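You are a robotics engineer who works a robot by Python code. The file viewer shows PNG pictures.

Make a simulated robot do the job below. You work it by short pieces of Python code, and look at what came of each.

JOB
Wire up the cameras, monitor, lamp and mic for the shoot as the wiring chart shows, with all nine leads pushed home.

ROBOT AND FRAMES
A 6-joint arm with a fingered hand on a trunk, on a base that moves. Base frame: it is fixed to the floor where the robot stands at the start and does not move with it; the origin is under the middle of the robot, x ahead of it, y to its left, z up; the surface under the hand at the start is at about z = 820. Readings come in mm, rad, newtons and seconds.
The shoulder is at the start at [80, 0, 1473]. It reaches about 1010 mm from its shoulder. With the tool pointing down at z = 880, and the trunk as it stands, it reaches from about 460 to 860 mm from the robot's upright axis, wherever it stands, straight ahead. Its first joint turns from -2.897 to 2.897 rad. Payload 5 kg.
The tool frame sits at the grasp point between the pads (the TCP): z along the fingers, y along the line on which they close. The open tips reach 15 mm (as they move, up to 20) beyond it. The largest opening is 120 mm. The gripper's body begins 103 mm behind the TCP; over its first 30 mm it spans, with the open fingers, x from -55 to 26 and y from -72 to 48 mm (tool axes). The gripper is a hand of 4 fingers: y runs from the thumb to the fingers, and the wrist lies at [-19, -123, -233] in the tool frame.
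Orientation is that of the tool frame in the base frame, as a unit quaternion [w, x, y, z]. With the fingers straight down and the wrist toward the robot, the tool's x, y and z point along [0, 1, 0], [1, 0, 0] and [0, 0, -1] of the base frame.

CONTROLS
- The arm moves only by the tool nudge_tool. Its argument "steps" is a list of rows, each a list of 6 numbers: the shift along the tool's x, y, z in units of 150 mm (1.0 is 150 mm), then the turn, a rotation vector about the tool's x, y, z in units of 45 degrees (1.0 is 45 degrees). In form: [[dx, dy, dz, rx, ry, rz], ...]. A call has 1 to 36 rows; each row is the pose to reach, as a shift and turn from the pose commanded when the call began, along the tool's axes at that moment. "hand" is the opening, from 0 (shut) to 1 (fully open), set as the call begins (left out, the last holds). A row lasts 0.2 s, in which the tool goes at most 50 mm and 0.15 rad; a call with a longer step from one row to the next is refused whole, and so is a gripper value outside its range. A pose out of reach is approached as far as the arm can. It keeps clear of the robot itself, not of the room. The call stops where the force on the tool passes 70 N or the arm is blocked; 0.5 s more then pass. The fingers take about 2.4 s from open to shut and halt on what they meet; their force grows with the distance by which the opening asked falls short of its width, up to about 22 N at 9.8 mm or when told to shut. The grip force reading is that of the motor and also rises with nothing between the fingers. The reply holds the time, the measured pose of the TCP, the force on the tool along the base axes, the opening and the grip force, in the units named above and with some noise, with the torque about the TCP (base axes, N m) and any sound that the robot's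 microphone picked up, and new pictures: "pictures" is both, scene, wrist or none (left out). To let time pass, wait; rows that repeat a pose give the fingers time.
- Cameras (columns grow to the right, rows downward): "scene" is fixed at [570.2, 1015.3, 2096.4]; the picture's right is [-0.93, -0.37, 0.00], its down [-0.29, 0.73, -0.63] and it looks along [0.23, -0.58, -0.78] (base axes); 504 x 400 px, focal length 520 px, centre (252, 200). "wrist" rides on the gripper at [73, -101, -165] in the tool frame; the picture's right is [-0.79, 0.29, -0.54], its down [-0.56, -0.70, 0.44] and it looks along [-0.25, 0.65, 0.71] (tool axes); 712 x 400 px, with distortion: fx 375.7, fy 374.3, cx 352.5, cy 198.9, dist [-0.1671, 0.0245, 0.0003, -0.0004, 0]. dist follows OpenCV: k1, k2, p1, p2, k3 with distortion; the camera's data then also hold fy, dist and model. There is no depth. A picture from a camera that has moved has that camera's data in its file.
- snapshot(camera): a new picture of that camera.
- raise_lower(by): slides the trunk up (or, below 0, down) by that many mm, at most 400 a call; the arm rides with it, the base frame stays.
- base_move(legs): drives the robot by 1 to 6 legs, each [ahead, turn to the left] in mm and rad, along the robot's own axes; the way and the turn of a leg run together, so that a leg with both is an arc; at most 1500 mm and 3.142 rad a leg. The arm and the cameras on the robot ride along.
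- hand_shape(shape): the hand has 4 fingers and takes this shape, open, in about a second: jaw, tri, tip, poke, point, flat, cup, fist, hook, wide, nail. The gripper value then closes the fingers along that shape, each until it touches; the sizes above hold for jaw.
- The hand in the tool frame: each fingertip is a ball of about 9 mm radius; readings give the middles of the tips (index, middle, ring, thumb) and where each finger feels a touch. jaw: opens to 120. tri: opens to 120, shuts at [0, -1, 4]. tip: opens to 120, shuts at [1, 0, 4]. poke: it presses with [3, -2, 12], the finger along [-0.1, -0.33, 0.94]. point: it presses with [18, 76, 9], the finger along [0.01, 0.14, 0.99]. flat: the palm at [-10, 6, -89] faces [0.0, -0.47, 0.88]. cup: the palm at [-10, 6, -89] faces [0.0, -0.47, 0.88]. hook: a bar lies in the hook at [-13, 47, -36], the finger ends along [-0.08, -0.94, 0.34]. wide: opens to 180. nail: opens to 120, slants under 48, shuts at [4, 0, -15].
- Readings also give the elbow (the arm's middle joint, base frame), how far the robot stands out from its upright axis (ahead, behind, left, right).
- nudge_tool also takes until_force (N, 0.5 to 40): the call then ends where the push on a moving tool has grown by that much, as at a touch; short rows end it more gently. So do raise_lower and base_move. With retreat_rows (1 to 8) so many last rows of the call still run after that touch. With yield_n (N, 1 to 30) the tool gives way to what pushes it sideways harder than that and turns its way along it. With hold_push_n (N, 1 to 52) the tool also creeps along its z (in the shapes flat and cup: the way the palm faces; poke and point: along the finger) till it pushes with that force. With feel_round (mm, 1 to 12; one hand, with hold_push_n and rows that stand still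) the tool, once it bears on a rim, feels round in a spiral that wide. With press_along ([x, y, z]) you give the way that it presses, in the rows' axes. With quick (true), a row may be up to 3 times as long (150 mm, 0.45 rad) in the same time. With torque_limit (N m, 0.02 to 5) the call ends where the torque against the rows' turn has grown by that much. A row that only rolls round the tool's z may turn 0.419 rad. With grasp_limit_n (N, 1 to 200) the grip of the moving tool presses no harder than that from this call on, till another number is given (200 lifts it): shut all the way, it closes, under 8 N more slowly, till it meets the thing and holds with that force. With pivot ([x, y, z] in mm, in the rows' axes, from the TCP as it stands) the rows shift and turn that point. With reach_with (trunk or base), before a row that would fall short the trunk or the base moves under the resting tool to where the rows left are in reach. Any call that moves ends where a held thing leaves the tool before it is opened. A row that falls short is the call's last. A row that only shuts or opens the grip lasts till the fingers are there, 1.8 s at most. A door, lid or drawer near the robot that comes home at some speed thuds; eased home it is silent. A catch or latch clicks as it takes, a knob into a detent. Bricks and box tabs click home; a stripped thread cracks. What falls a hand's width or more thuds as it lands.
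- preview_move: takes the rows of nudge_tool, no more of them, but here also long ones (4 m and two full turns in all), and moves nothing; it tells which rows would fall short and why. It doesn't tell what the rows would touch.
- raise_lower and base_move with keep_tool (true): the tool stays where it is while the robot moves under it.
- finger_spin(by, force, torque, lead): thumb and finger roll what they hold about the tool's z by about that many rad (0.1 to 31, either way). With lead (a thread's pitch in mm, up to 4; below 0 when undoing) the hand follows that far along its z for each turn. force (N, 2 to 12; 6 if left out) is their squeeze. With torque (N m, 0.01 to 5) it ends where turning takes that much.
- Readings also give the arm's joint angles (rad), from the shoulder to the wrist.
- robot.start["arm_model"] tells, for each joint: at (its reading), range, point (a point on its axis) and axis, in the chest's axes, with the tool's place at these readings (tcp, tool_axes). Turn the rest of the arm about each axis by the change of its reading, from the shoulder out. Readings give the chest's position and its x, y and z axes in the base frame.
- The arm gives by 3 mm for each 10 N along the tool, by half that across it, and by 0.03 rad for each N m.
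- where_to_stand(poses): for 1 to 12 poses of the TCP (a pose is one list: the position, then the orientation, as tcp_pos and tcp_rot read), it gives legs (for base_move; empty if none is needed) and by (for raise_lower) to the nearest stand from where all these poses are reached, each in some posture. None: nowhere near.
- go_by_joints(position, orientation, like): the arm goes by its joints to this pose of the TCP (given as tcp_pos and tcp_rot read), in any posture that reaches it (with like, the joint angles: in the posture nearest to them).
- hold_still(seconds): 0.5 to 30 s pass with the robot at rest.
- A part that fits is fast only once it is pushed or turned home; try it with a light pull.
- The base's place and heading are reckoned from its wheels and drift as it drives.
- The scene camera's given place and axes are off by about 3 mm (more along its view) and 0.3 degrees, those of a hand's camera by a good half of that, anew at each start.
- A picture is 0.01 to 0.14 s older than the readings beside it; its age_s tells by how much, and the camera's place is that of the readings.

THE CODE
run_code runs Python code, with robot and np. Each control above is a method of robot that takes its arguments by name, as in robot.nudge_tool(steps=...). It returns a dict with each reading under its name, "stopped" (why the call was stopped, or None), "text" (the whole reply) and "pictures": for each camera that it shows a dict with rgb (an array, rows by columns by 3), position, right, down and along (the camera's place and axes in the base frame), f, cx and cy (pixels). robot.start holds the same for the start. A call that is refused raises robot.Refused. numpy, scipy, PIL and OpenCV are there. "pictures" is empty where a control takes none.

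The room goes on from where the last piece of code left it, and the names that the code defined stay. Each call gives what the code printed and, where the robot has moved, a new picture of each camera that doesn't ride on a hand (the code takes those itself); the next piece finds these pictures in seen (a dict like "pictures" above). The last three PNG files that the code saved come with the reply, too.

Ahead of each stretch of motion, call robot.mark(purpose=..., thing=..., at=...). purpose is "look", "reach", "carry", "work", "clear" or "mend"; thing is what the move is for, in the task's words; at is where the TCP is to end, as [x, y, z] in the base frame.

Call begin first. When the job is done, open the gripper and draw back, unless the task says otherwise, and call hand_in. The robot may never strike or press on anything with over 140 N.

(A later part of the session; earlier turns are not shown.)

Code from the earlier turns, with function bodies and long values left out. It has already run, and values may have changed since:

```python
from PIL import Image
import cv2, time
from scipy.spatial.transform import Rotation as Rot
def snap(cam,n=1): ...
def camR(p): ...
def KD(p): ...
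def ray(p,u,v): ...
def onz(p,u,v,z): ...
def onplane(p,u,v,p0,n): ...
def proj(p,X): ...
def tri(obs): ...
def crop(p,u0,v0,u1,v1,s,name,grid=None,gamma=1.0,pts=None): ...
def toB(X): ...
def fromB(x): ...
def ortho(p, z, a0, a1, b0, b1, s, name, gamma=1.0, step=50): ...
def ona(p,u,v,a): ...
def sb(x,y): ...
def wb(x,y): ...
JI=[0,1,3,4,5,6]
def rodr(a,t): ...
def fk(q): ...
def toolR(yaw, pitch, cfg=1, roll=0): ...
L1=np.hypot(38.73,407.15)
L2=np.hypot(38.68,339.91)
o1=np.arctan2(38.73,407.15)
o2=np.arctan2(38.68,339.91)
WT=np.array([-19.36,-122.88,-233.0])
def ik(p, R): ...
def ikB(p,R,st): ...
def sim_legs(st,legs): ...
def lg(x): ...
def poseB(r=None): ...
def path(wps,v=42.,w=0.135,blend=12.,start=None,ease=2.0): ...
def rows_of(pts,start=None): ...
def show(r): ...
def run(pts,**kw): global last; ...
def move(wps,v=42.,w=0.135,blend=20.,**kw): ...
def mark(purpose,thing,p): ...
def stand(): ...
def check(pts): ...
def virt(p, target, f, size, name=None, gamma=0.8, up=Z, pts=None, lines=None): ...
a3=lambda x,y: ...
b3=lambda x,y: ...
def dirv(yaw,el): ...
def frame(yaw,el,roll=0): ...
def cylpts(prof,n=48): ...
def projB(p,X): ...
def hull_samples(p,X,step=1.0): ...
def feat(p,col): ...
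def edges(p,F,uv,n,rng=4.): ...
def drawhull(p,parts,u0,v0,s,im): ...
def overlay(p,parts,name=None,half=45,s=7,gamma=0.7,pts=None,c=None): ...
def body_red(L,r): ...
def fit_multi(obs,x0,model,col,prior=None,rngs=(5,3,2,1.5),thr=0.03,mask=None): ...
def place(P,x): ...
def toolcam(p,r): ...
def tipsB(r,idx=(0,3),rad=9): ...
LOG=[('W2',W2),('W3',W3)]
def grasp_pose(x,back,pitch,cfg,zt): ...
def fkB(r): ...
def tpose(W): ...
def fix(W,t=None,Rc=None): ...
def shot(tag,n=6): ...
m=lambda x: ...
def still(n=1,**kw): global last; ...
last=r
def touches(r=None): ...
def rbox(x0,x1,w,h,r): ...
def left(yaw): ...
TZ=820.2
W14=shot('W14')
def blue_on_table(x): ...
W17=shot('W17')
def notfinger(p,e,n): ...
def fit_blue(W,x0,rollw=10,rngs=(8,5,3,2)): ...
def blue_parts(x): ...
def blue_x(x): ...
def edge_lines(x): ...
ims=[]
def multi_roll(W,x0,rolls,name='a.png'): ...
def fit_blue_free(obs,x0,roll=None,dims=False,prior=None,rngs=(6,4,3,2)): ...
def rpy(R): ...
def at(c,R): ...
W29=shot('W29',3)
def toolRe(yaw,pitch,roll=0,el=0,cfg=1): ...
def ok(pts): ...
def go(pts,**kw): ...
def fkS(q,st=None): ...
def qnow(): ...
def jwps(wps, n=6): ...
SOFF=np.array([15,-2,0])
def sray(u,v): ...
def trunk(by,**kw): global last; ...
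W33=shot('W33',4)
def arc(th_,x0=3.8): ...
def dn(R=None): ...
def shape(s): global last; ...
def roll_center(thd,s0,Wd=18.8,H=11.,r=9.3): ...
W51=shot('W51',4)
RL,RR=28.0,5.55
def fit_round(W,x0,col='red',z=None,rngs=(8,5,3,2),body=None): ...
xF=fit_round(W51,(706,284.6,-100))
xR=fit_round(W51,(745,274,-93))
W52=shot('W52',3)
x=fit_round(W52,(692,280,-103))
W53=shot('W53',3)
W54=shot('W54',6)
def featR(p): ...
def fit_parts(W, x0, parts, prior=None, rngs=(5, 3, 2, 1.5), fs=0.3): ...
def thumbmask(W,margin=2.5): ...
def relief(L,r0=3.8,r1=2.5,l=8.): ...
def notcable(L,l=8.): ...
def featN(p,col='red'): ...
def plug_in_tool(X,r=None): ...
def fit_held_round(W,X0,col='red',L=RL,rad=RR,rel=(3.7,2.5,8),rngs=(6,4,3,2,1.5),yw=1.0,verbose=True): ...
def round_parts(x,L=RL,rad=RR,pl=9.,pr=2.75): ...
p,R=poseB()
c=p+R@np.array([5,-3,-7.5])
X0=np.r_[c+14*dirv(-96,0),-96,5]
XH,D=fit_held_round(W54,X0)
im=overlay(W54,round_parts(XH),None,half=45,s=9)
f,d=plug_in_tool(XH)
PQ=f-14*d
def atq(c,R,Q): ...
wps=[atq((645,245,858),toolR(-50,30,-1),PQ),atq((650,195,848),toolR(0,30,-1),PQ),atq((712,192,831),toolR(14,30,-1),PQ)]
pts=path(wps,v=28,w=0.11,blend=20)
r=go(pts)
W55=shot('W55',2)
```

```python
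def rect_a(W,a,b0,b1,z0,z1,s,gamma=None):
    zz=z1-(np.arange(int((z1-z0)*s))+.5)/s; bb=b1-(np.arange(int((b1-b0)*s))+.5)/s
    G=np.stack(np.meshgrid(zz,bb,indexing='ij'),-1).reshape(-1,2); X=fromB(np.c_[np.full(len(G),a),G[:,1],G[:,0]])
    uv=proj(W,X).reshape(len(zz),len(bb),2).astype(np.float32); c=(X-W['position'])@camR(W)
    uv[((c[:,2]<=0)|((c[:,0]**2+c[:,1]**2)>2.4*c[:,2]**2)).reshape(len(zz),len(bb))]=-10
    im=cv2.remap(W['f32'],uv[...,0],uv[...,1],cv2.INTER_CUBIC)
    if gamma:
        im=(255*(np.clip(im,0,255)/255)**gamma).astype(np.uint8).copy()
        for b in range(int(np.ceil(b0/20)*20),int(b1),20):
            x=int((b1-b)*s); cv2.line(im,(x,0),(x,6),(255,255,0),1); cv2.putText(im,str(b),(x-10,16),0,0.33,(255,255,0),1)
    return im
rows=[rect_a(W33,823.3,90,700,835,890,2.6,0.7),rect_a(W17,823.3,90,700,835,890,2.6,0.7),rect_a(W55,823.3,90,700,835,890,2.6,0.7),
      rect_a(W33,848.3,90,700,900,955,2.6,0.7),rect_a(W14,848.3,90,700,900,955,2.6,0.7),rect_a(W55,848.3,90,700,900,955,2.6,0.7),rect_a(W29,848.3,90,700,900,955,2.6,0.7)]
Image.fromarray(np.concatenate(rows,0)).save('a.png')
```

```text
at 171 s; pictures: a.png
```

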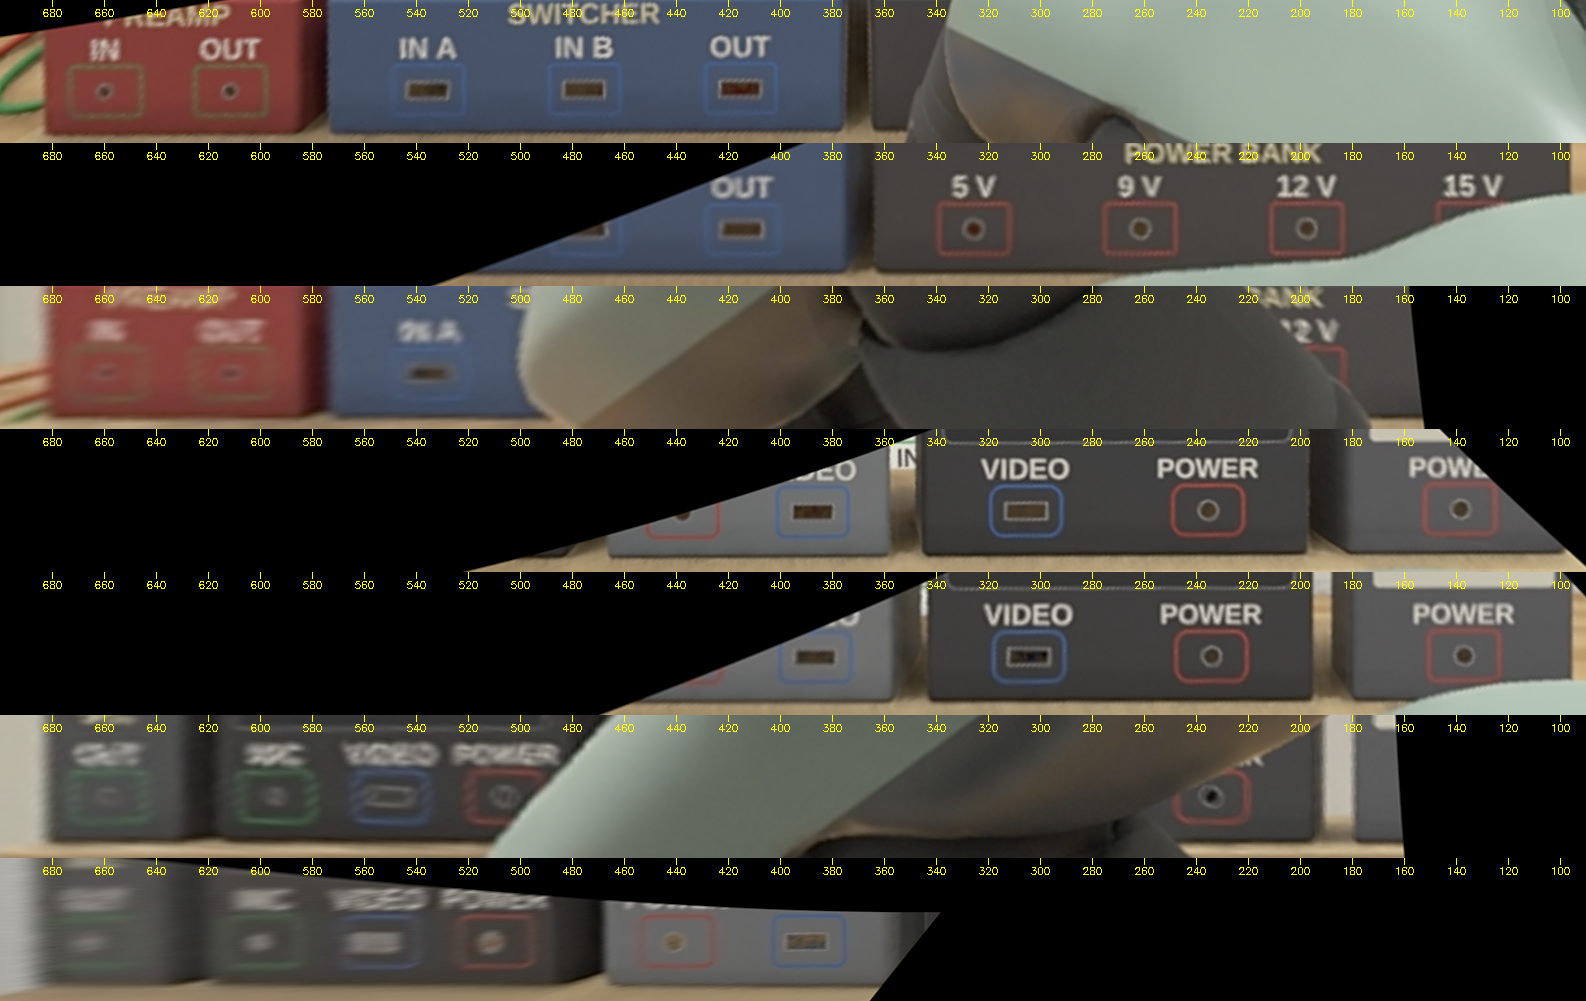

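```python
SK={'PRE_IN':(0,660,'g'),'PRE_OUT':(0,611.5,'g'),'IN_A':(0,535.5,'b'),'IN_B':(0,475.5,'b'),'SW_OUT':(0,415.5,'b'),'5V':(0,325.5,'r'),'9V':(0,261.5,'r'),'12V':(0,197.5,'r'),'15V':(0,133.5,'r'),
'MIC_OUT':(1,659,'g'),'BC_MIC':(1,594.5,'g'),'BC_VID':(1,550.5,'b'),'BC_PWR':(1,506,'r'),'GC_PWR':(1,437.5,'r'),'GC_VID':(1,387.5,'b'),'MON_VID':(1,305,'b'),'MON_PWR':(1,235,'r'),'LAMP':(1,137.5,'r')}
SP={k:np.array([(823.3,848.3)[t],b,(856,923)[t]]) for k,(t,b,c) in SK.items()}
def detect(W,k,srch=5):
    X=SP[k]; c=(fromB(X)-W['position'])@camR(W)
    if c[2]<60 or c[0]**2+c[1]**2>2*c[2]**2: return None
    cor=projB(W,X+np.array([[0,db,dz] for db in(-17,17) for dz in(-13,13)]))
    if cor.min()<1 or cor[:,0].max()>710 or cor[:,1].max()>398: return None
    v=toB(W['position'])-X; cosv=-v[0]/np.linalg.norm(v)
    if cosv<0.2: return None
    s=4; hb,hz=16,11.5
    im=rect_a(W,X[0],X[1]-hb-srch,X[1]+hb+srch,X[2]-hz-srch,X[2]+hz+srch,s)
    im=np.log(np.clip(im,0,255)+25); im=im-cv2.GaussianBlur(im,(0,0),8)
    H,Wd=int(2*hz*s),int(2*hb*s); n=2*srch*s
    yy,xx=np.meshgrid((np.arange(H)+.5)/s-hz,(np.arange(Wd)+.5)/s-hb,indexing='ij')
    inner=((np.abs(xx)<6)&(np.abs(yy)<1.6)) if SK[k][2]=='b' else (np.hypot(xx,yy)<(1.8 if SK[k][2]=='r' else 1))
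    mk=(~inner&(np.abs(yy)<10.3))[...,None]
    sc=np.zeros((n+1,n+1))
    for i in range(0,n+1):
        for j in range(0,n+1):
            if (i%2 or j%2): continue
            P=im[i:i+H,j:j+Wd]*mk; sc[i,j]=(P*P[::-1,::-1]).sum()/((P*P).sum()+1e-6)
    i0,j0=np.unravel_index(sc.argmax(),sc.shape)
    if min(i0,j0)<2 or max(i0,j0)>n-2: return None
    for i in range(i0-2,i0+3):
        for j in range(j0-2,j0+3):
            P=im[i:i+H,j:j+Wd]*mk; sc[i,j]=(P*P[::-1,::-1]).sum()/((P*P).sum()+1e-6)
    i0,j0=np.array(np.unravel_index(sc[i0-1:i0+2,j0-1:j0+2].argmax(),(3,3)))+[i0-1,j0-1]
    pk=lambda a,b,c:0.5*(a-c)/(a-2*b+c-1e-9)
    di=pk(*sc[i0-1:i0+2,j0]); dj=pk(*sc[i0,j0-1:j0+2])
    P=im[i0:i0+H,j0:j0+Wd]; amp=P.std()
    Y=X+np.array([0,-(j0+dj-n/2)/s,-(i0+di-n/2)/s])
    return dict(uv=projB(W,Y)[0],score=sc[i0,j0],amp=amp,d=Y-X,cos=cosv,dist=np.linalg.norm(v))
OBS=[]
t0=time.time()
for tag,W in LOG:
    if tag in ('W2','W4'): continue
    for k in SK:
        d=detect(W,k)
        if d and d['score']>0.6 and d['amp']>0.03: OBS.append((tag,W,k,d))
print(len(OBS),time.time()-t0)
for k in SK:
    L_=[(t,d) for t,W,kk,d in OBS if kk==k]
    if L_: print(k,len(L_),np.median([d['d'] for t,d in L_],0).round(1),np.std([d['d'] for t,d in L_],0).round(1),np.round(np.median([d['score'] for t,d in L_]),2))
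```

```text
147 91.80382823944092
PRE_IN 1 [ 0.  -0.4 -1.2] [0. 0. 0.] 0.82
PRE_OUT 3 [ 0.  -0.4 -0.9] [0.  0.4 0.5] 0.79
IN_A 7 [ 0.  -0.5 -0.7] [0.  0.4 0.6] 0.9
IN_B 9 [ 0.  -1.  -0.3] [0.  0.5 0.6] 0.89
SW_OUT 21 [ 0.  -0.9 -0.1] [0.  0.6 0.7] 0.91
5V 30 [ 0.  -0.7 -0.2] [0.  0.9 0.8] 0.9
9V 14 [ 0.  -0.5  0.1] [0.  0.7 0.6] 0.9
12V 9 [ 0.  -0.7  0.2] [0.  0.6 0.6] 0.9
15V 1 [ 0.  -0.1 -0.5] [0. 0. 0.] 0.88
BC_VID 1 [ 0.  -0.9  0.5] [0. 0. 0.] 0.78
BC_PWR 2 [0.  4.8 0.1] [0.  0.2 0.2] 0.75
GC_PWR 1 [0.  3.5 0.4] [0. 0. 0.] 0.7
GC_VID 2 [0.  0.8 0.3] [0.  1.7 0. ] 0.84
MON_VID 15 [ 0.  -0.6 -0.1] [0.  0.8 0.7] 0.92
MON_PWR 26 [ 0.  -0.6  0.5] [0.  0.5 0.6] 0.95
LAMP 5 [ 0.  -0.1  1.3] [0.  0.4 0.8] 0.91
at 171 s; pictures: none, as the robot has not moved
```

```python
S=snap('scene',8); crop(S,0,0,504,400,2.5,'a.png',grid=50,gamma=0.8)
W56=shot('W56'); crop(W56,0,0,712,400,2,'b.png',grid=50,gamma=0.8)
```

```text
at 171 s; pictures: a.png, b.png
```

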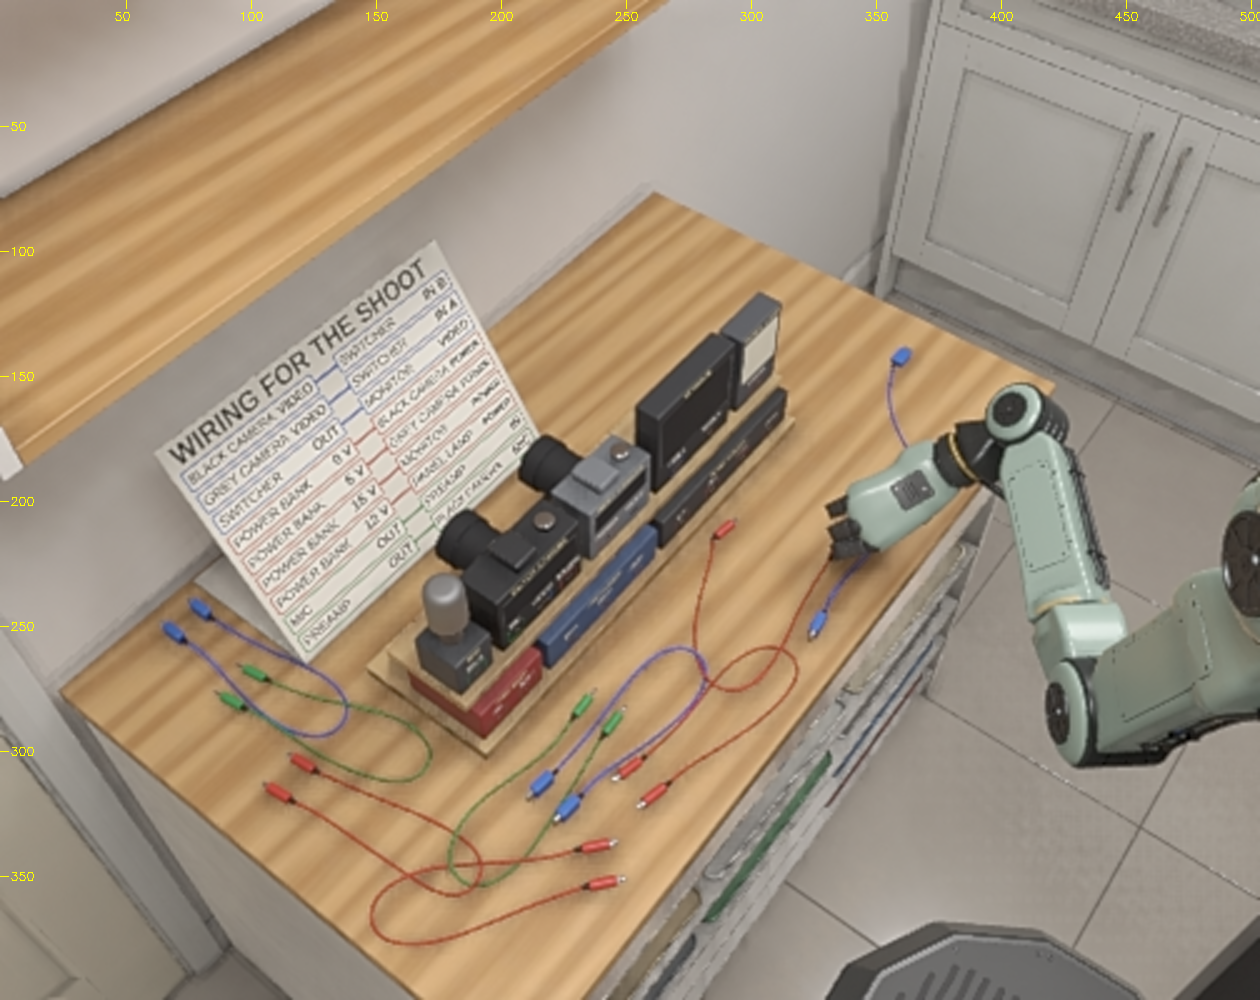

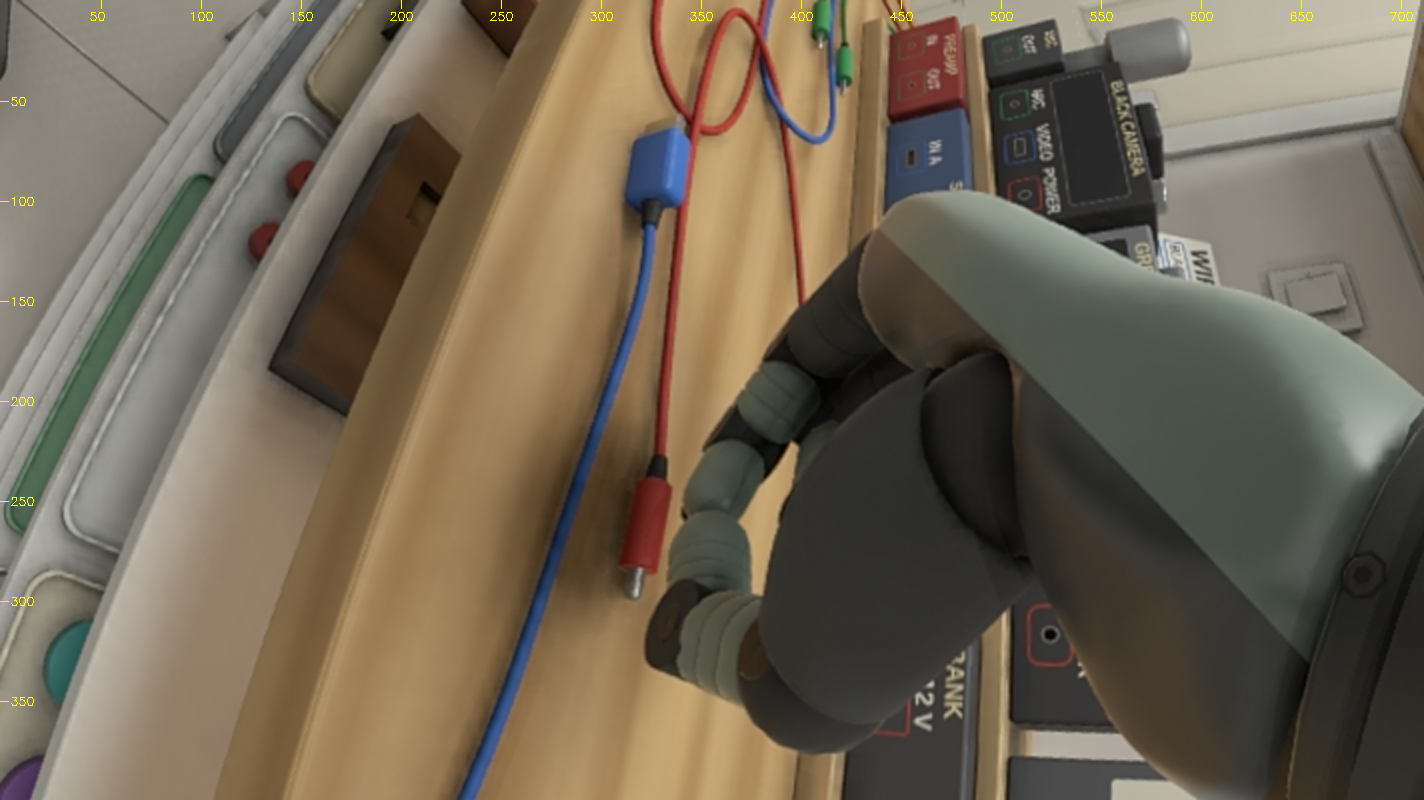

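```python
ortho(W56,TZ+4,590,760,120,420,4,'a.png',gamma=0.8,step=20)
x=fit_round(W56,(648,205,-70)); P1=x
def sortho(S,z,a0,a1,b0,b1,s,name,step=50):
    S2=dict(S); S2['position']=np.array(S['position'])+fromB(SOFF); return ortho(S2,z,a0,a1,b0,b1,s,name,gamma=0.8,step=step)
sortho(S,TZ+4,540,900,-200,950,1.4,'b.png')
print(stand(),qnow())
for yaw in(-75,-65,-55):
  for pitch in (0,10,18):
    R=toolR(yaw,pitch,1); p,_=at([645,220,826],R)
    for zc in(1439,1500,1555):
        st=stand()[:3]+(zc,); print(yaw,pitch,zc,[q.round(2) for q in ikB(p,R,st)][:2])
```

```text
[661.904 208.119 -89.212] 0.11 115
(np.float64(148.05940268173566), np.float64(470.8978905001887), np.float64(2.471970711991065), np.float64(1439.7)) [ 0.918  0.192  1.534  0.817 -1.677 -2.227]
-75 0 1439 [array([ 0.41,  0.5 ,  1.02, -0.4 , -2.03,  2.43]), array([ 0.41,  0.5 ,  1.02,  2.74,  2.03, -0.71])]
-75 0 1500 [array([ 0.41,  0.57,  0.71, -0.37, -1.81,  2.53]), array([ 0.41,  0.57,  0.71,  2.77,  1.81, -0.61])]
-75 0 1555 []
-75 10 1439 [array([ 0.35,  0.44,  1.1 , -0.5 , -1.99,  2.53]), array([ 0.35,  0.44,  1.1 ,  2.64,  1.99, -0.61])]
-75 10 1500 [array([ 0.35,  0.49,  0.82, -0.47, -1.79,  2.64]), array([ 0.35,  0.49,  0.82,  2.67,  1.79, -0.5 ])]
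-75 10 1555 []
-75 18 1439 [array([ 0.3 ,  0.39,  1.13, -0.59, -1.95,  2.62]), array([ 0.3 ,  0.39,  1.13,  2.56,  1.95, -0.52])]
-75 18 1500 [array([ 0.3 ,  0.45,  0.86, -0.55, -1.76,  2.74]), array([ 0.3 ,  0.45,  0.86,  2.59,  1.76, -0.4 ])]
-75 18 1555 [array([ 0.3 ,  0.63,  0.34, -0.54, -1.47,  2.92]), array([ 0.3 ,  0.63,  0.34,  2.6 ,  1.47, -0.22])]
-65 0 1439 [array([ 0.38,  0.44,  1.11, -0.48, -2.  ,  2.27]), array([ 0.38,  0.44,  1.11,  2.66,  2.  , -0.88])]
-65 0 1500 [array([ 0.38,  0.5 ,  0.84, -0.45, -1.8 ,  2.37]), array([ 0.38,  0.5 ,  0.84,  2.69,  1.8 , -0.77])]
-65 0 1555 [array([ 0.38,  0.71,  0.24, -0.44, -1.46,  2.53]), array([ 0.38,  0.71,  0.24,  2.7 ,  1.46, -0.61])]
-65 10 1439 [array([ 0.33,  0.37,  1.2 , -0.57, -1.94,  2.37]), array([ 0.33,  0.37,  1.2 ,  2.57,  1.94, -0.77])]
-65 10 1500 [array([ 0.33,  0.41,  0.95, -0.54, -1.76,  2.48]), array([ 0.33,  0.41,  0.95,  2.6 ,  1.76, -0.66])]
-65 10 1555 [array([ 0.33,  0.52,  0.59, -0.53, -1.54,  2.61]), array([ 0.33,  0.52,  0.59,  2.62,  1.54, -0.53])]
-65 18 1439 [array([ 0.29,  0.32,  1.25, -0.64, -1.89,  2.46]), array([ 0.29,  0.32,  1.25,  2.5 ,  1.89, -0.68])]
-65 18 1500 [array([ 0.29,  0.36,  1.  , -0.62, -1.72,  2.59]), array([ 0.29,  0.36,  1.  ,  2.53,  1.72, -0.56])]
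-65 18 1555 [array([ 0.29,  0.46,  0.66, -0.61, -1.52,  2.72]), array([ 0.29,  0.46,  0.66,  2.53,  1.52, -0.42])]
-55 0 1439 [array([ 0.36,  0.39,  1.2 , -0.55, -1.95,  2.1 ]), array([ 0.36,  0.39,  1.2 ,  2.6 ,  1.95, -1.04])]
-55 0 1500 [array([ 0.36,  0.43,  0.95, -0.51, -1.77,  2.21]), array([ 0.36,  0.43,  0.95,  2.63,  1.77, -0.93])]
-55 0 1555 [array([ 0.36,  0.53,  0.59, -0.5 , -1.55,  2.33]), array([ 0.36,  0.53,  0.59,  2.64,  1.55, -0.81])]
-55 10 1439 [array([ 0.32,  0.31,  1.3 , -0.62, -1.88,  2.21]), array([ 0.32,  0.31,  1.3 ,  2.52,  1.88, -0.93])]
-55 10 1500 [array([ 0.32,  0.34,  1.07, -0.59, -1.71,  2.32]), array([ 0.32,  0.34,  1.07,  2.55,  1.71, -0.82])]
-55 10 1555 [array([ 0.32,  0.42,  0.77, -0.59, -1.53,  2.44]), array([ 0.32,  0.42,  0.77,  2.55,  1.53, -0.7 ])]
-55 18 1439 [array([ 0.28,  0.25,  1.35, -0.68, -1.81,  2.31]), array([ 0.28,  0.25,  1.35,  2.46,  1.81, -0.84])]
-55 18 1500 [array([ 0.28,  0.28,  1.12, -0.66, -1.66,  2.43]), array([ 0.28,  0.28,  1.12,  2.48,  1.66, -0.71])]
-55 18 1555 [array([ 0.28,  0.36,  0.84, -0.66, -1.49,  2.56]), array([ 0.28,  0.36,  0.84,  2.48,  1.49, -0.58])]
at 171 s; pictures: a.png, b.png
```

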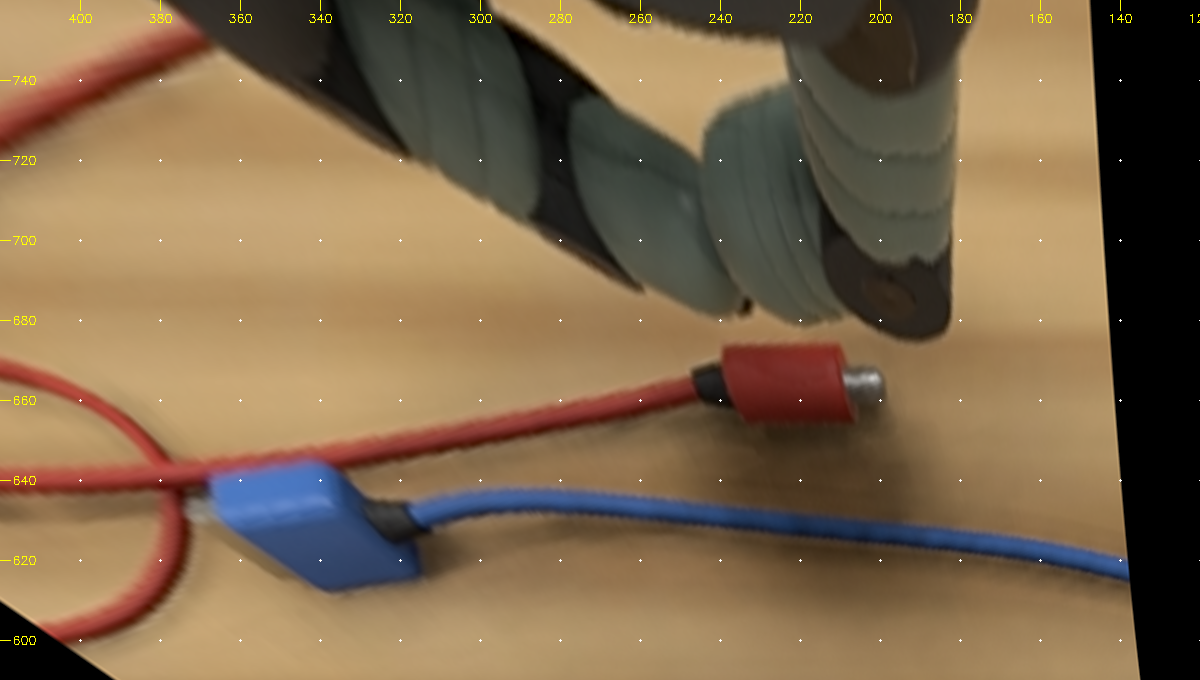

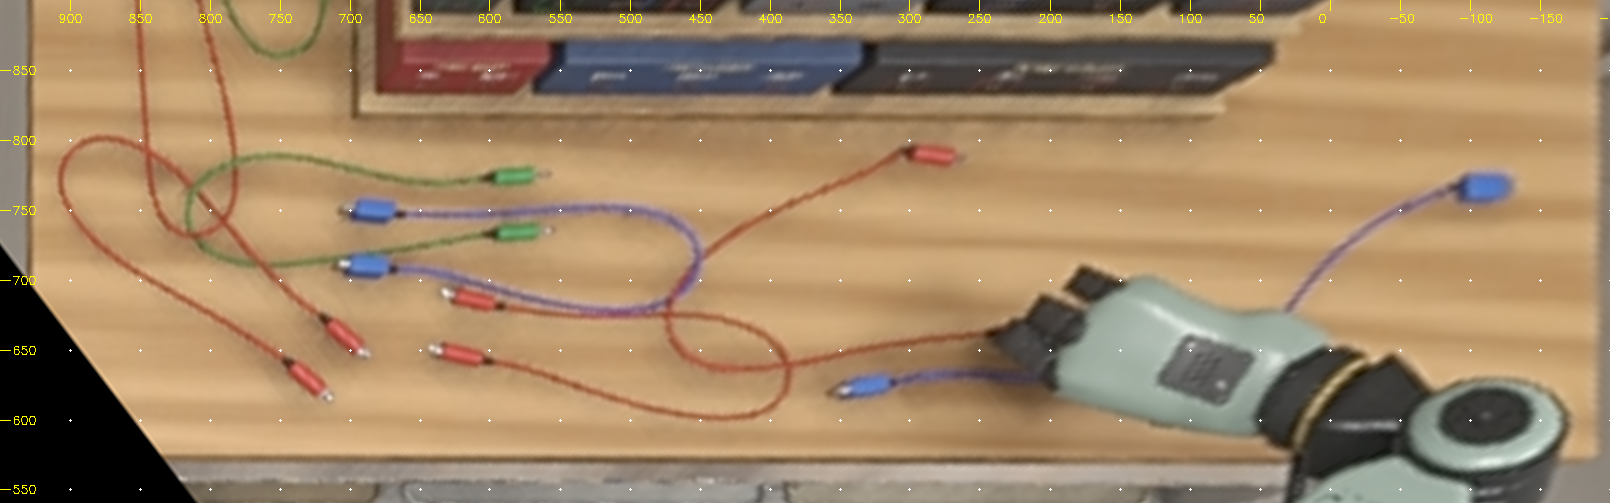

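```python
am=robot.start['arm_model']
print(am if len(str(am))<2500 else str(am)[:2500])
print(L1,L2,o1,o2,WT,JI)
```

```text
{'at': [0.64403, 0.81856, 0.0, 1.48336, 0.37577, -1.74673, -0.47124], 'range': [[-2.86234, 2.86234], [-1.15192, 2.16421], [0.0, 0.0], [0.03491, 2.56563], [-2.86234, 2.86234], [-2.00713, 2.00713], [-3.00197, 3.00197]], 'point': [[79.8, 0.2, 105.1], [79.8, 0.2, 0.1], [151.2, -53.4, -83.4], [338.7, -194.2, -249.8], [424.1, -258.4, -205.9], [561.7, -361.6, -51.6], [603.8, -361.7, -107.5]], 'axis': [[0.0001, -0.0001, -1.0], [-0.6005, -0.7996, 0.0], [0.0, 0.0, 0.0], [-0.6005, -0.7996, 0.0], [0.5952, -0.4469, 0.6678], [-0.3627, -0.891, -0.2731], [0.6019, -0.0003, -0.7986]], 'slides': [False, False, False, False, False, False, False], 'tcp': [684.6, -342.3, -284.6], 'tool_axes': [[0.0001, 1.0, -0.0002], [1.0, -0.0001, 0.0001], [0.0001, -0.0002, -1.0]]}
408.9879404090052 342.1037130754357 0.09483927659733285 0.113307423015426 [ -19.36 -122.88 -233.  ] [0, 1, 3, 4, 5, 6]
at 171 s; pictures: none, as the robot has not moved
```

```python
QL=np.array(am['range'])[JI]
def marg(q): 
    m=np.minimum(q-QL[:,0],QL[:,1]-q); m[2]=min(q[2]-0.35,QL[2,1]-q[2]); return m.min()
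def feas(p,R,st,zs=(1250,1300,1350,1400,1440,1480,1520,1555),branch=None):
    best=(-9,None,None)
    for z in zs:
        for i,q in enumerate(ikB(p,R,tuple(st[:3])+(z,))):
            if branch is not None and np.sign(q[4])!=branch: continue
            m=marg(q)
            if m>best[0]: best=(m,z,q)
    return best
picks={'R4P1':(662,224,-89),'B3far':(765,-105,-90),'B3near':(625,330,102),'R3':(647,605,83),'G2a':(734,590,-90),'G2b':(773,590,-90),'R2':(630,735,-135),'R1':(960,840,0),'G1':(1085,800,0),'B1':(1205,775,0)}
bs=list(range(100,1200,100))
for hd in(0,):
  print('heading',hd,'   ',bs)
  for k,(a,b,y) in picks.items():
    R=toolR(y,14,1); p,_=at([a,b,828],R)
    print(k.ljust(7),' '.join(('%4.2f/%d'%feas(p,R,(235,b0,hd),branch=-1)[:2] if feas(p,R,(235,b0,hd),branch=-1)[0]>0 else '   -     ') for b0 in bs))
  for k in('PRE_IN','IN_B','9V','15V','MIC_OUT','LAMP'):
    R=toolR(0,18,1); p,_=at(SP[k]-[20,0,0],R)
    print(k.ljust(7),' '.join(('%4.2f/%d'%feas(p,R,(235,b0,hd),branch=-1)[:2] if feas(p,R,(235,b0,hd),branch=-1)[0]>0 else '   -     ') for b0 in bs))
```

```text
heading 0     [100, 200, 300, 400, 500, 600, 700, 800, 900, 1000, 1100]
R4P1    0.17/1555 0.10/1555    -      0.04/1520 0.18/1520 0.22/1520 0.24/1440 0.20/1300    -         -         -     
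B3far      -      0.16/1440 0.08/1350 0.03/1250    -         -         -         -         -         -         -     
B3near  0.87/1555 0.79/1555 0.81/1555 0.85/1555 0.69/1555 0.64/1555 0.55/1520 0.37/1400 0.25/1250    -         -     
R3      0.84/1480 0.98/1520 1.04/1555 0.88/1555 0.78/1555 0.79/1555 0.89/1555 0.91/1555 0.84/1555 0.66/1480 0.55/1400
G2a        -         -      0.02/1400    -      0.08/1520 0.06/1520    -      0.05/1480 0.15/1480 0.17/1400 0.13/1300
G2b        -         -         -         -         -      0.05/1480    -      0.03/1440 0.07/1440 0.13/1350    -     
R2         -      0.26/1300 0.33/1440 0.32/1520 0.36/1555 0.22/1555 0.13/1555 0.09/1555 0.14/1555 0.11/1520    -     
R1         -         -         -         -         -      0.26/1300 0.37/1400 0.48/1400 0.58/1440 0.65/1400 0.66/1400
G1         -         -         -         -         -         -         -      0.22/1250 0.35/1250 0.30/1250    -     
B1         -         -         -         -         -         -         -         -         -         -         -     
PRE_IN     -      0.06/1300 0.28/1440 0.42/1520 0.50/1555 0.57/1555 0.69/1555 0.85/1555 0.92/1520 0.95/1480 0.97/1440
IN_B    0.19/1400 0.33/1520 0.50/1555 0.55/1555 0.67/1555 0.82/1555 0.92/1555 0.94/1520 0.95/1440 0.85/1350 0.79/1250
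9V      0.50/1555 0.57/1555 0.69/1555 0.85/1555 0.92/1520 0.95/1480 0.97/1440 0.87/1350 0.73/1250    -         -     
15V     0.60/1555 0.73/1555 0.89/1555 0.96/1520 0.98/1480 0.90/1440 0.82/1350 0.58/1250    -         -         -     
MIC_OUT    -      0.05/1300 0.28/1480 0.37/1555 0.36/1555 0.44/1555 0.56/1555 0.70/1555 0.84/1555 0.94/1555 0.91/1480
LAMP    0.46/1555 0.59/1555 0.73/1555 0.87/1555 0.91/1520 0.90/1480 0.79/1400 0.61/1250    -         -         -
at 171 s; pictures: none, as the robot has not moved
```

```python
W=shot('W56b',16)
virt(W,[690,460,822],2600,(1100,700),'a.png',gamma=0.8)
S=snap('scene',24); crop(S,235,240,335,300,12,'b.png',grid=10,gamma=0.9)
for k,(a,b,y) in picks.items():
    R=toolR(y,14,1); p,_=at([a,b,828],R); f=feas(p,R,stand(),branch=-1); print(k,f)
```

```text
R4P1 (np.float64(0.08903052858052352), 1480, array([ 0.347,  0.623,  0.643, -0.396, -1.827,  2.913]))
B3far (-9, None, None)
B3near (np.float64(0.8453818139862799), 1555, array([ 0.735,  0.051,  1.282,  0.701, -1.162, -1.051]))
R3 (np.float64(0.9959083508320388), 1555, array([-0.199, -0.156,  1.501, -0.054, -0.662,  0.477]))
G2a (np.float64(-0.17716010208242094), 1350, array([-0.251,  0.804,  0.696, -0.013, -2.184, -2.769]))
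G2b (np.float64(-0.14893859073742677), 1300, array([-0.234,  0.978,  0.494, -0.025, -2.156, -2.788]))
R2 (np.float64(0.23557983033407204), 1480, array([-0.354,  0.653,  0.586,  0.51 , -1.703, -1.93 ]))
R1 (-9, None, None)
G1 (-9, None, None)
B1 (-9, None, None)
at 171 s; pictures: a.png, b.png
```

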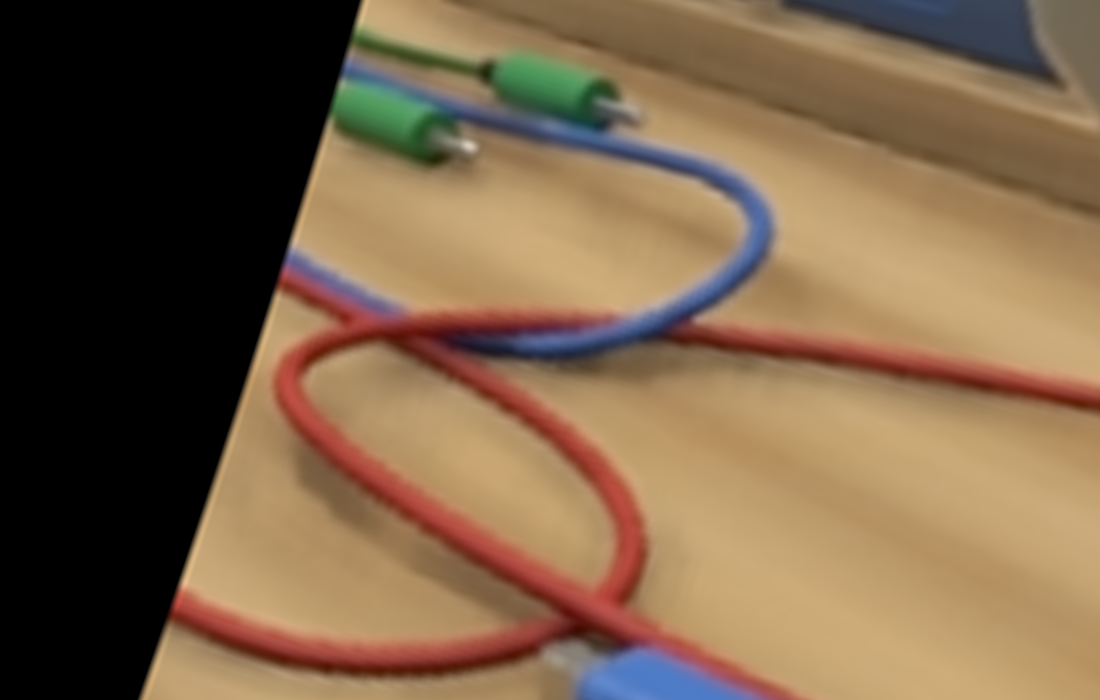

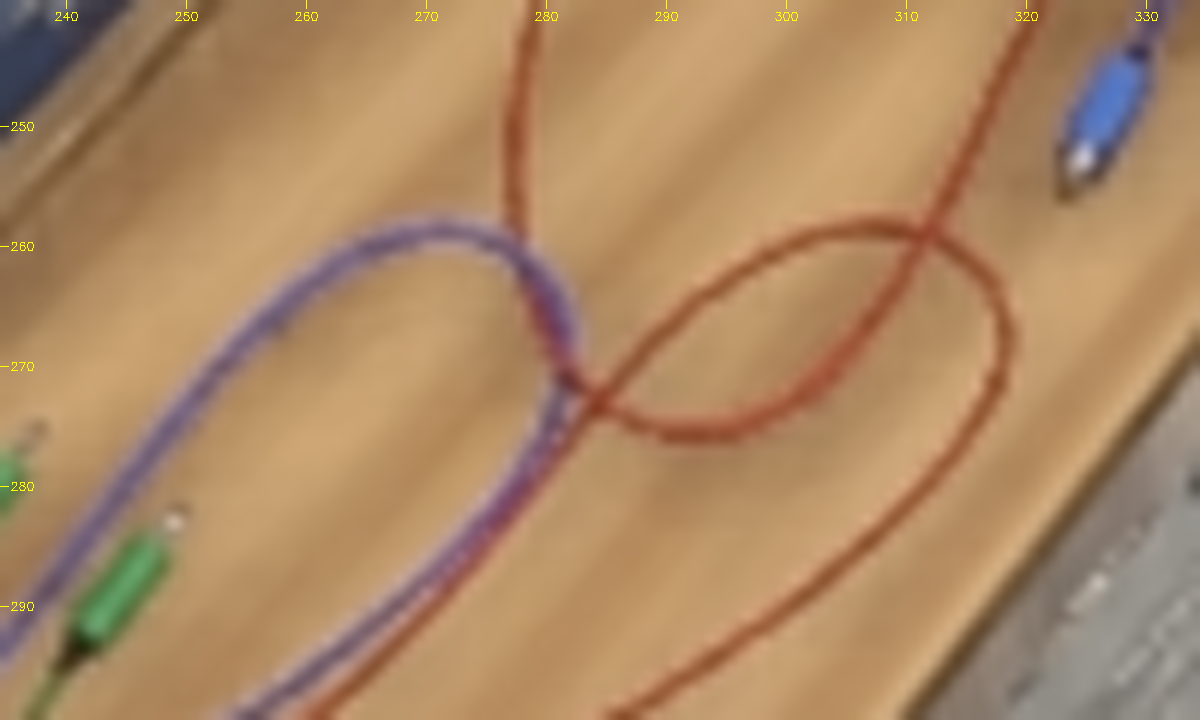

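```python
seenw=set()
for t,W in LOG:
    r=W['r']; key=(r['shape'],round(r['width']))
    if key in seenw: continue
    seenw.add(key); print(t,r['shape'],r['width'],r['finger_force'],r['fingertips'][0],r['fingertips'][3],r['fingertips'][1],r['fingertips'][2])
print([t for t,_ in LOG][-12:])
W=dict(LOG)['W53'] if 'W53' in dict(LOG) else None
for t,W in LOG[-7:-2]:
    print(t,W['r']['width'],W['r']['finger_force'],poseB(W['r'])[0].round(1))
ims=[crop(W,270,180,430,340,4,None,gamma=0.6) for t,W in LOG[-6:-2]]
Image.fromarray(np.vstack([np.hstack(ims[:2]),np.hstack(ims[2:])])).save('a.png')
```

```text
Traceback (most recent call last):
  File "code91", line 4, in <module>
    r=W['r']; key=(r['shape'],round(r['width']))
                   ~^^^^^^^^^
KeyError: 'shape'
at 171 s; pictures: none, as the robot has not moved
```

```python
seenw=set()
for t,W in LOG:
    r=W['r']
    if 'shape' not in r: continue
    key=(r['shape'],round(r['width']))
    if key in seenw: continue
    seenw.add(key); print(t,r['shape'],r['width'],r['finger_force'],r['fingertips'][0],r['fingertips'][3],r['fingertips'][1],r['fingertips'][2])
print([t for t,_ in LOG][-12:])
for t,W in LOG[-7:-2]:
    print(t,W['r']['width'],W['r']['finger_force'],poseB(W['r'])[0].round(1))
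ims=[crop(W,270,180,430,340,4,None,gamma=0.6) for t,W in LOG[-6:-2]]
Image.fromarray(np.vstack([np.hstack(ims[:2]),np.hstack(ims[2:])])).save('a.png')
```

```text
W3 tip 27.0 0.1 [1.5, 23.2, 4.6] [0.0, -24.2, 3.6] [-10.6, -4.0, -55.1] [-32.0, -8.0, -64.6]
W4 tip 27.6 0.0 [1.5, 23.2, 4.6] [0.0, -24.2, 3.6] [-10.6, -4.0, -55.1] [-33.3, -8.1, -65.5]
W7 tip 2.0 5.0 [3.9, 3.6, 3.6] [-3.9, -5.7, 1.0] [-11.4, -5.4, -62.4] [-32.7, -8.3, -71.9]
W8 nail 112.7 0.1 [0.1, 64.8, 4.1] [0.0, -68.6, 2.8] [-10.6, -5.0, -55.8] [-33.5, -9.4, -66.2]
W9 nail 25.2 0.0 [4.4, 21.0, -14.3] [3.0, -22.2, -16.0] [-10.6, -5.0, -55.8] [-33.5, -9.4, -66.2]
W12 nail 23.1 0.0 [4.4, 21.0, -14.3] [3.1, -21.8, -15.5] [-10.6, -5.0, -55.8] [-33.5, -9.4, -66.2]
W13 nail 24.3 0.2 [4.4, 21.9, -13.9] [2.3, -21.8, -15.5] [-10.6, -5.0, -55.8] [-33.5, -9.4, -66.2]
W14 nail 60.0 0.1 [0.5, 39.5, -5.5] [1.1, -40.8, -7.2] [-10.6, -5.0, -55.8] [-33.5, -9.4, -66.2]
W18 nail 33.1 0.0 [2.2, 25.3, -14.5] [3.0, -27.2, -17.8] [-10.7, -4.9, -55.0] [-32.9, -7.9, -66.1]
W19 nail 26.1 0.1 [4.1, 21.6, -14.9] [2.3, -23.4, -16.6] [-11.0, -3.8, -55.3] [-32.9, -7.9, -66.1]
W20 nail 26.9 0.1 [4.1, 21.6, -14.9] [2.6, -23.2, -17.2] [-11.0, -3.8, -55.3] [-32.9, -7.9, -66.1]
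W21 nail 47.0 0.0 [1.5, 32.1, -14.5] [4.4, -33.8, -17.1] [-11.0, -3.8, -55.3] [-32.9, -7.9, -66.1]
W22 nail 47.7 0.0 [2.8, 32.9, -15.3] [3.4, -30.5, -17.7] [-11.0, -3.8, -55.3] [-32.9, -7.9, -66.1]
W23 nail 32.2 0.0 [4.3, 25.2, -15.2] [2.8, -27.1, -15.4] [-12.3, -4.0, -56.2] [-32.9, -8.0, -65.1]
W25 nail 15.1 3.5 [5.5, 14.7, -14.9] [2.8, -19.7, -17.4] [-10.8, -5.2, -61.3] [-33.2, -8.1, -69.9]
W28 nail 9.5 3.1 [6.3, 11.0, -15.1] [3.8, -17.4, -17.0] [-11.6, -5.0, -63.1] [-32.8, -7.1, -72.2]
W29 nail 3.7 5.6 [6.2, 10.1, -14.1] [2.0, -16.0, -16.0] [-11.3, -2.6, -69.9] [-32.1, -3.7, -77.9]
W30 nail 3.1 10.2 [4.4, 10.3, -13.7] [2.9, -14.5, -15.6] [-11.3, -2.6, -69.9] [-32.1, -3.7, -77.9]
W31 nail 2.2 9.4 [4.4, 10.3, -13.7] [2.0, -14.9, -16.0] [-11.3, -2.6, -69.9] [-32.1, -3.7, -77.9]
W34 nail 6.7 6.1 [5.6, 10.8, -14.2] [3.2, -17.3, -17.3] [-11.0, -4.7, -62.7] [-32.3, -7.9, -72.0]
W35 nail 6.0 6.2 [4.9, 10.5, -13.9] [3.5, -16.6, -17.3] [-10.7, -3.2, -69.8] [-33.0, -5.9, -77.5]
W36 nail 21.8 0.1 [4.0, 20.2, -13.5] [3.1, -20.4, -16.3] [-11.0, -4.0, -57.0] [-33.4, -8.5, -66.6]
W41 tip 16.8 0.1 [1.5, 14.3, 4.4] [-0.1, -17.1, 2.8] [-12.1, -4.2, -56.2] [-32.9, -8.9, -66.6]
W43 tip 16.4 0.1 [2.2, 16.2, 4.9] [-0.8, -17.9, 4.0] [-12.1, -4.2, -56.2] [-33.3, -7.8, -64.5]
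W45 tip 21.6 0.0 [1.1, 19.0, 4.7] [-0.7, -20.6, 4.6] [-12.1, -4.2, -56.2] [-33.3, -7.8, -64.5]
W49 tip 22.7 0.0 [1.1, 19.0, 4.7] [-1.0, -21.3, 3.7] [-12.1, -4.2, -56.2] [-33.3, -7.8, -64.5]
W53 nail 5.0 5.2 [6.9, 10.0, -14.0] [2.8, -15.2, -15.8] [-10.9, -5.3, -60.7] [-33.4, -8.4, -71.0]
W55 nail 0.0 3.0 [6.3, 6.0, -15.1] [2.8, -11.1, -17.2] [-10.9, -4.1, -64.2] [-32.9, -7.0, -72.8]
['W46', 'W47', 'W48', 'W49', 'W50', 'W51', 'W52', 'W53', 'W54', 'W55', 'W56', 'W56b']
W51 24.8 0.1 [706.8 292.2 864.3]
W52 24.8 0.1 [679.5 287.3 827.1]
W53 5.0 5.2 [691.1 288.1 822.1]
W54 4.0 3.4 [689.9 285.7 854.8]
W55 0.0 3.0 [653.9 213.  850.4]
at 171 s; pictures: a.png
```

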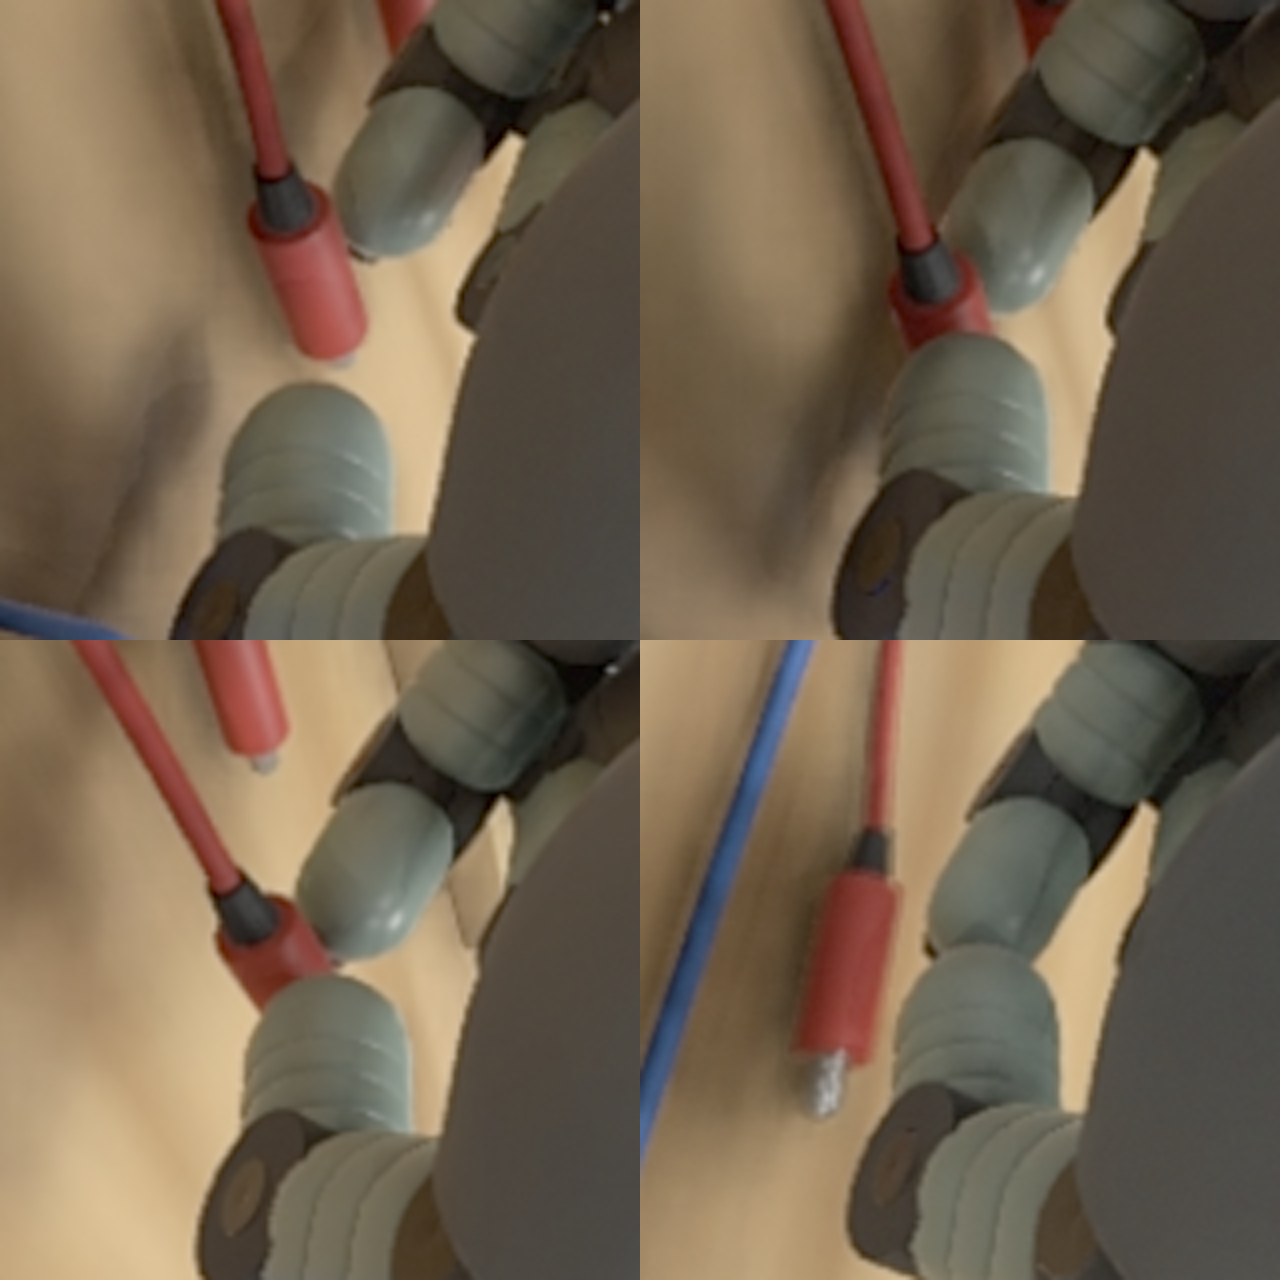

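```python
def pinchpt(x,back): 
    c=np.array(x[:3],float)-back*dirv(x[3],0); return c
c=pinchpt(P1,17); Rg=toolR(-86,16,1); print(c)
mark('reach','red lead plug',at(c+[0,0,3],Rg)[0])
trunk(45)
wps=[at([655,225,905],toolR(135,-15)),at([655,228,905],toolR(90,0)),at([657,230,900],toolR(30,5)),at([660,230,890],toolR(-30,10)),at(c+[0,3,38],Rg)]
pts=path(wps,v=42,w=0.2,blend=20); q=check(pts); print(len(pts))
print(ok(pts))
```

```text
[661.67  225.118 825.6  ]
t 171.9 p [655.  212.1 892.9] F [-0.4 -0.2 -0.2] w 0.0 gf 5.0 stop None
n 25 qmin [ 0.27 -0.04  0.92 -0.68 -1.97 -2.18] qmax [ 0.91  0.53  1.85  0.81 -1.16  2.83] nan 0 maxstep 0.27
25
PREVIEW would fall short: row 18, 19, 20, 21, 22, 23, 24, 25 (row 18: joint 5, 6 at its end (1 is at the shoulder); short by 1.0 mm and 2.077 rad; another posture of the arm reaches the last pose; with reach_with the robot looks for a place from which the rows are in reach)
False
at 172 s; pictures: scene
```

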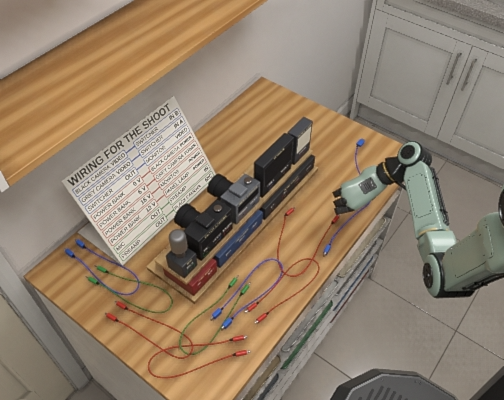

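```python
def rows_of(pts,start=None):
    p0,R0=start or poseB(); out=[]; prev=np.zeros(3)
    for p,R in pts:
        rv=Rot.from_matrix(R0.T@R).as_rotvec(); n=np.linalg.norm(rv)
        if n>1e-6:
            alt=rv*(n-2*np.pi)/n
            if np.linalg.norm(alt-prev)<np.linalg.norm(rv-prev): rv=alt
        prev=rv; out.append(list(map(float,np.r_[(p-p0)@R0/150,rv/(np.pi/4)])))
    return out
wps=[at([655,225,905],toolR(135,-15)),at([655,228,905],toolR(90,0)),at([657,230,900],toolR(30,5)),at([660,230,895],toolR(-30,10)),at(c+[0,3,36],Rg)]
pts=path(wps,v=42,w=0.2,blend=20)
print(np.array(rows_of(pts))[14:20].round(2))
go(pts,quick=True,hand=24/120)
print(qnow(),last['fingertips'])
W57=shot('W57'); crop(W57,0,0,712,400,2,'a.png',grid=50,gamma=0.8)
x=fit_round(W57,(P1[0],P1[1],P1[3])); overlay(W57,round_parts(x),'b.png')
```

```text
[[ 0.05  0.11  0.05  0.69  0.27  3.27]
 [ 0.05  0.11  0.06  0.71  0.17  3.52]
 [ 0.05  0.11  0.06  0.73  0.07  3.76]
 [ 0.05  0.12  0.07  0.74 -0.05  3.99]
 [ 0.06  0.12  0.09  0.75 -0.19  4.22]
 [ 0.07  0.12  0.12  0.75 -0.38  4.44]]
t 177.4 p [660.4 228.5 847.2] F [-0.1  0.2 -0.5] w 24.0 gf 0.0 stop None
[ 0.319  0.524  0.918 -0.461 -1.972  2.819] [[4.0, 21.7, -16.1], [-10.6, -4.5, -56.3], [-33.3, -9.2, -66.4], [2.7, -22.0, -16.3]]
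[663.002 206.752 -89.901] 0.2 70
at 177 s; pictures: scene, a.png, b.png
```

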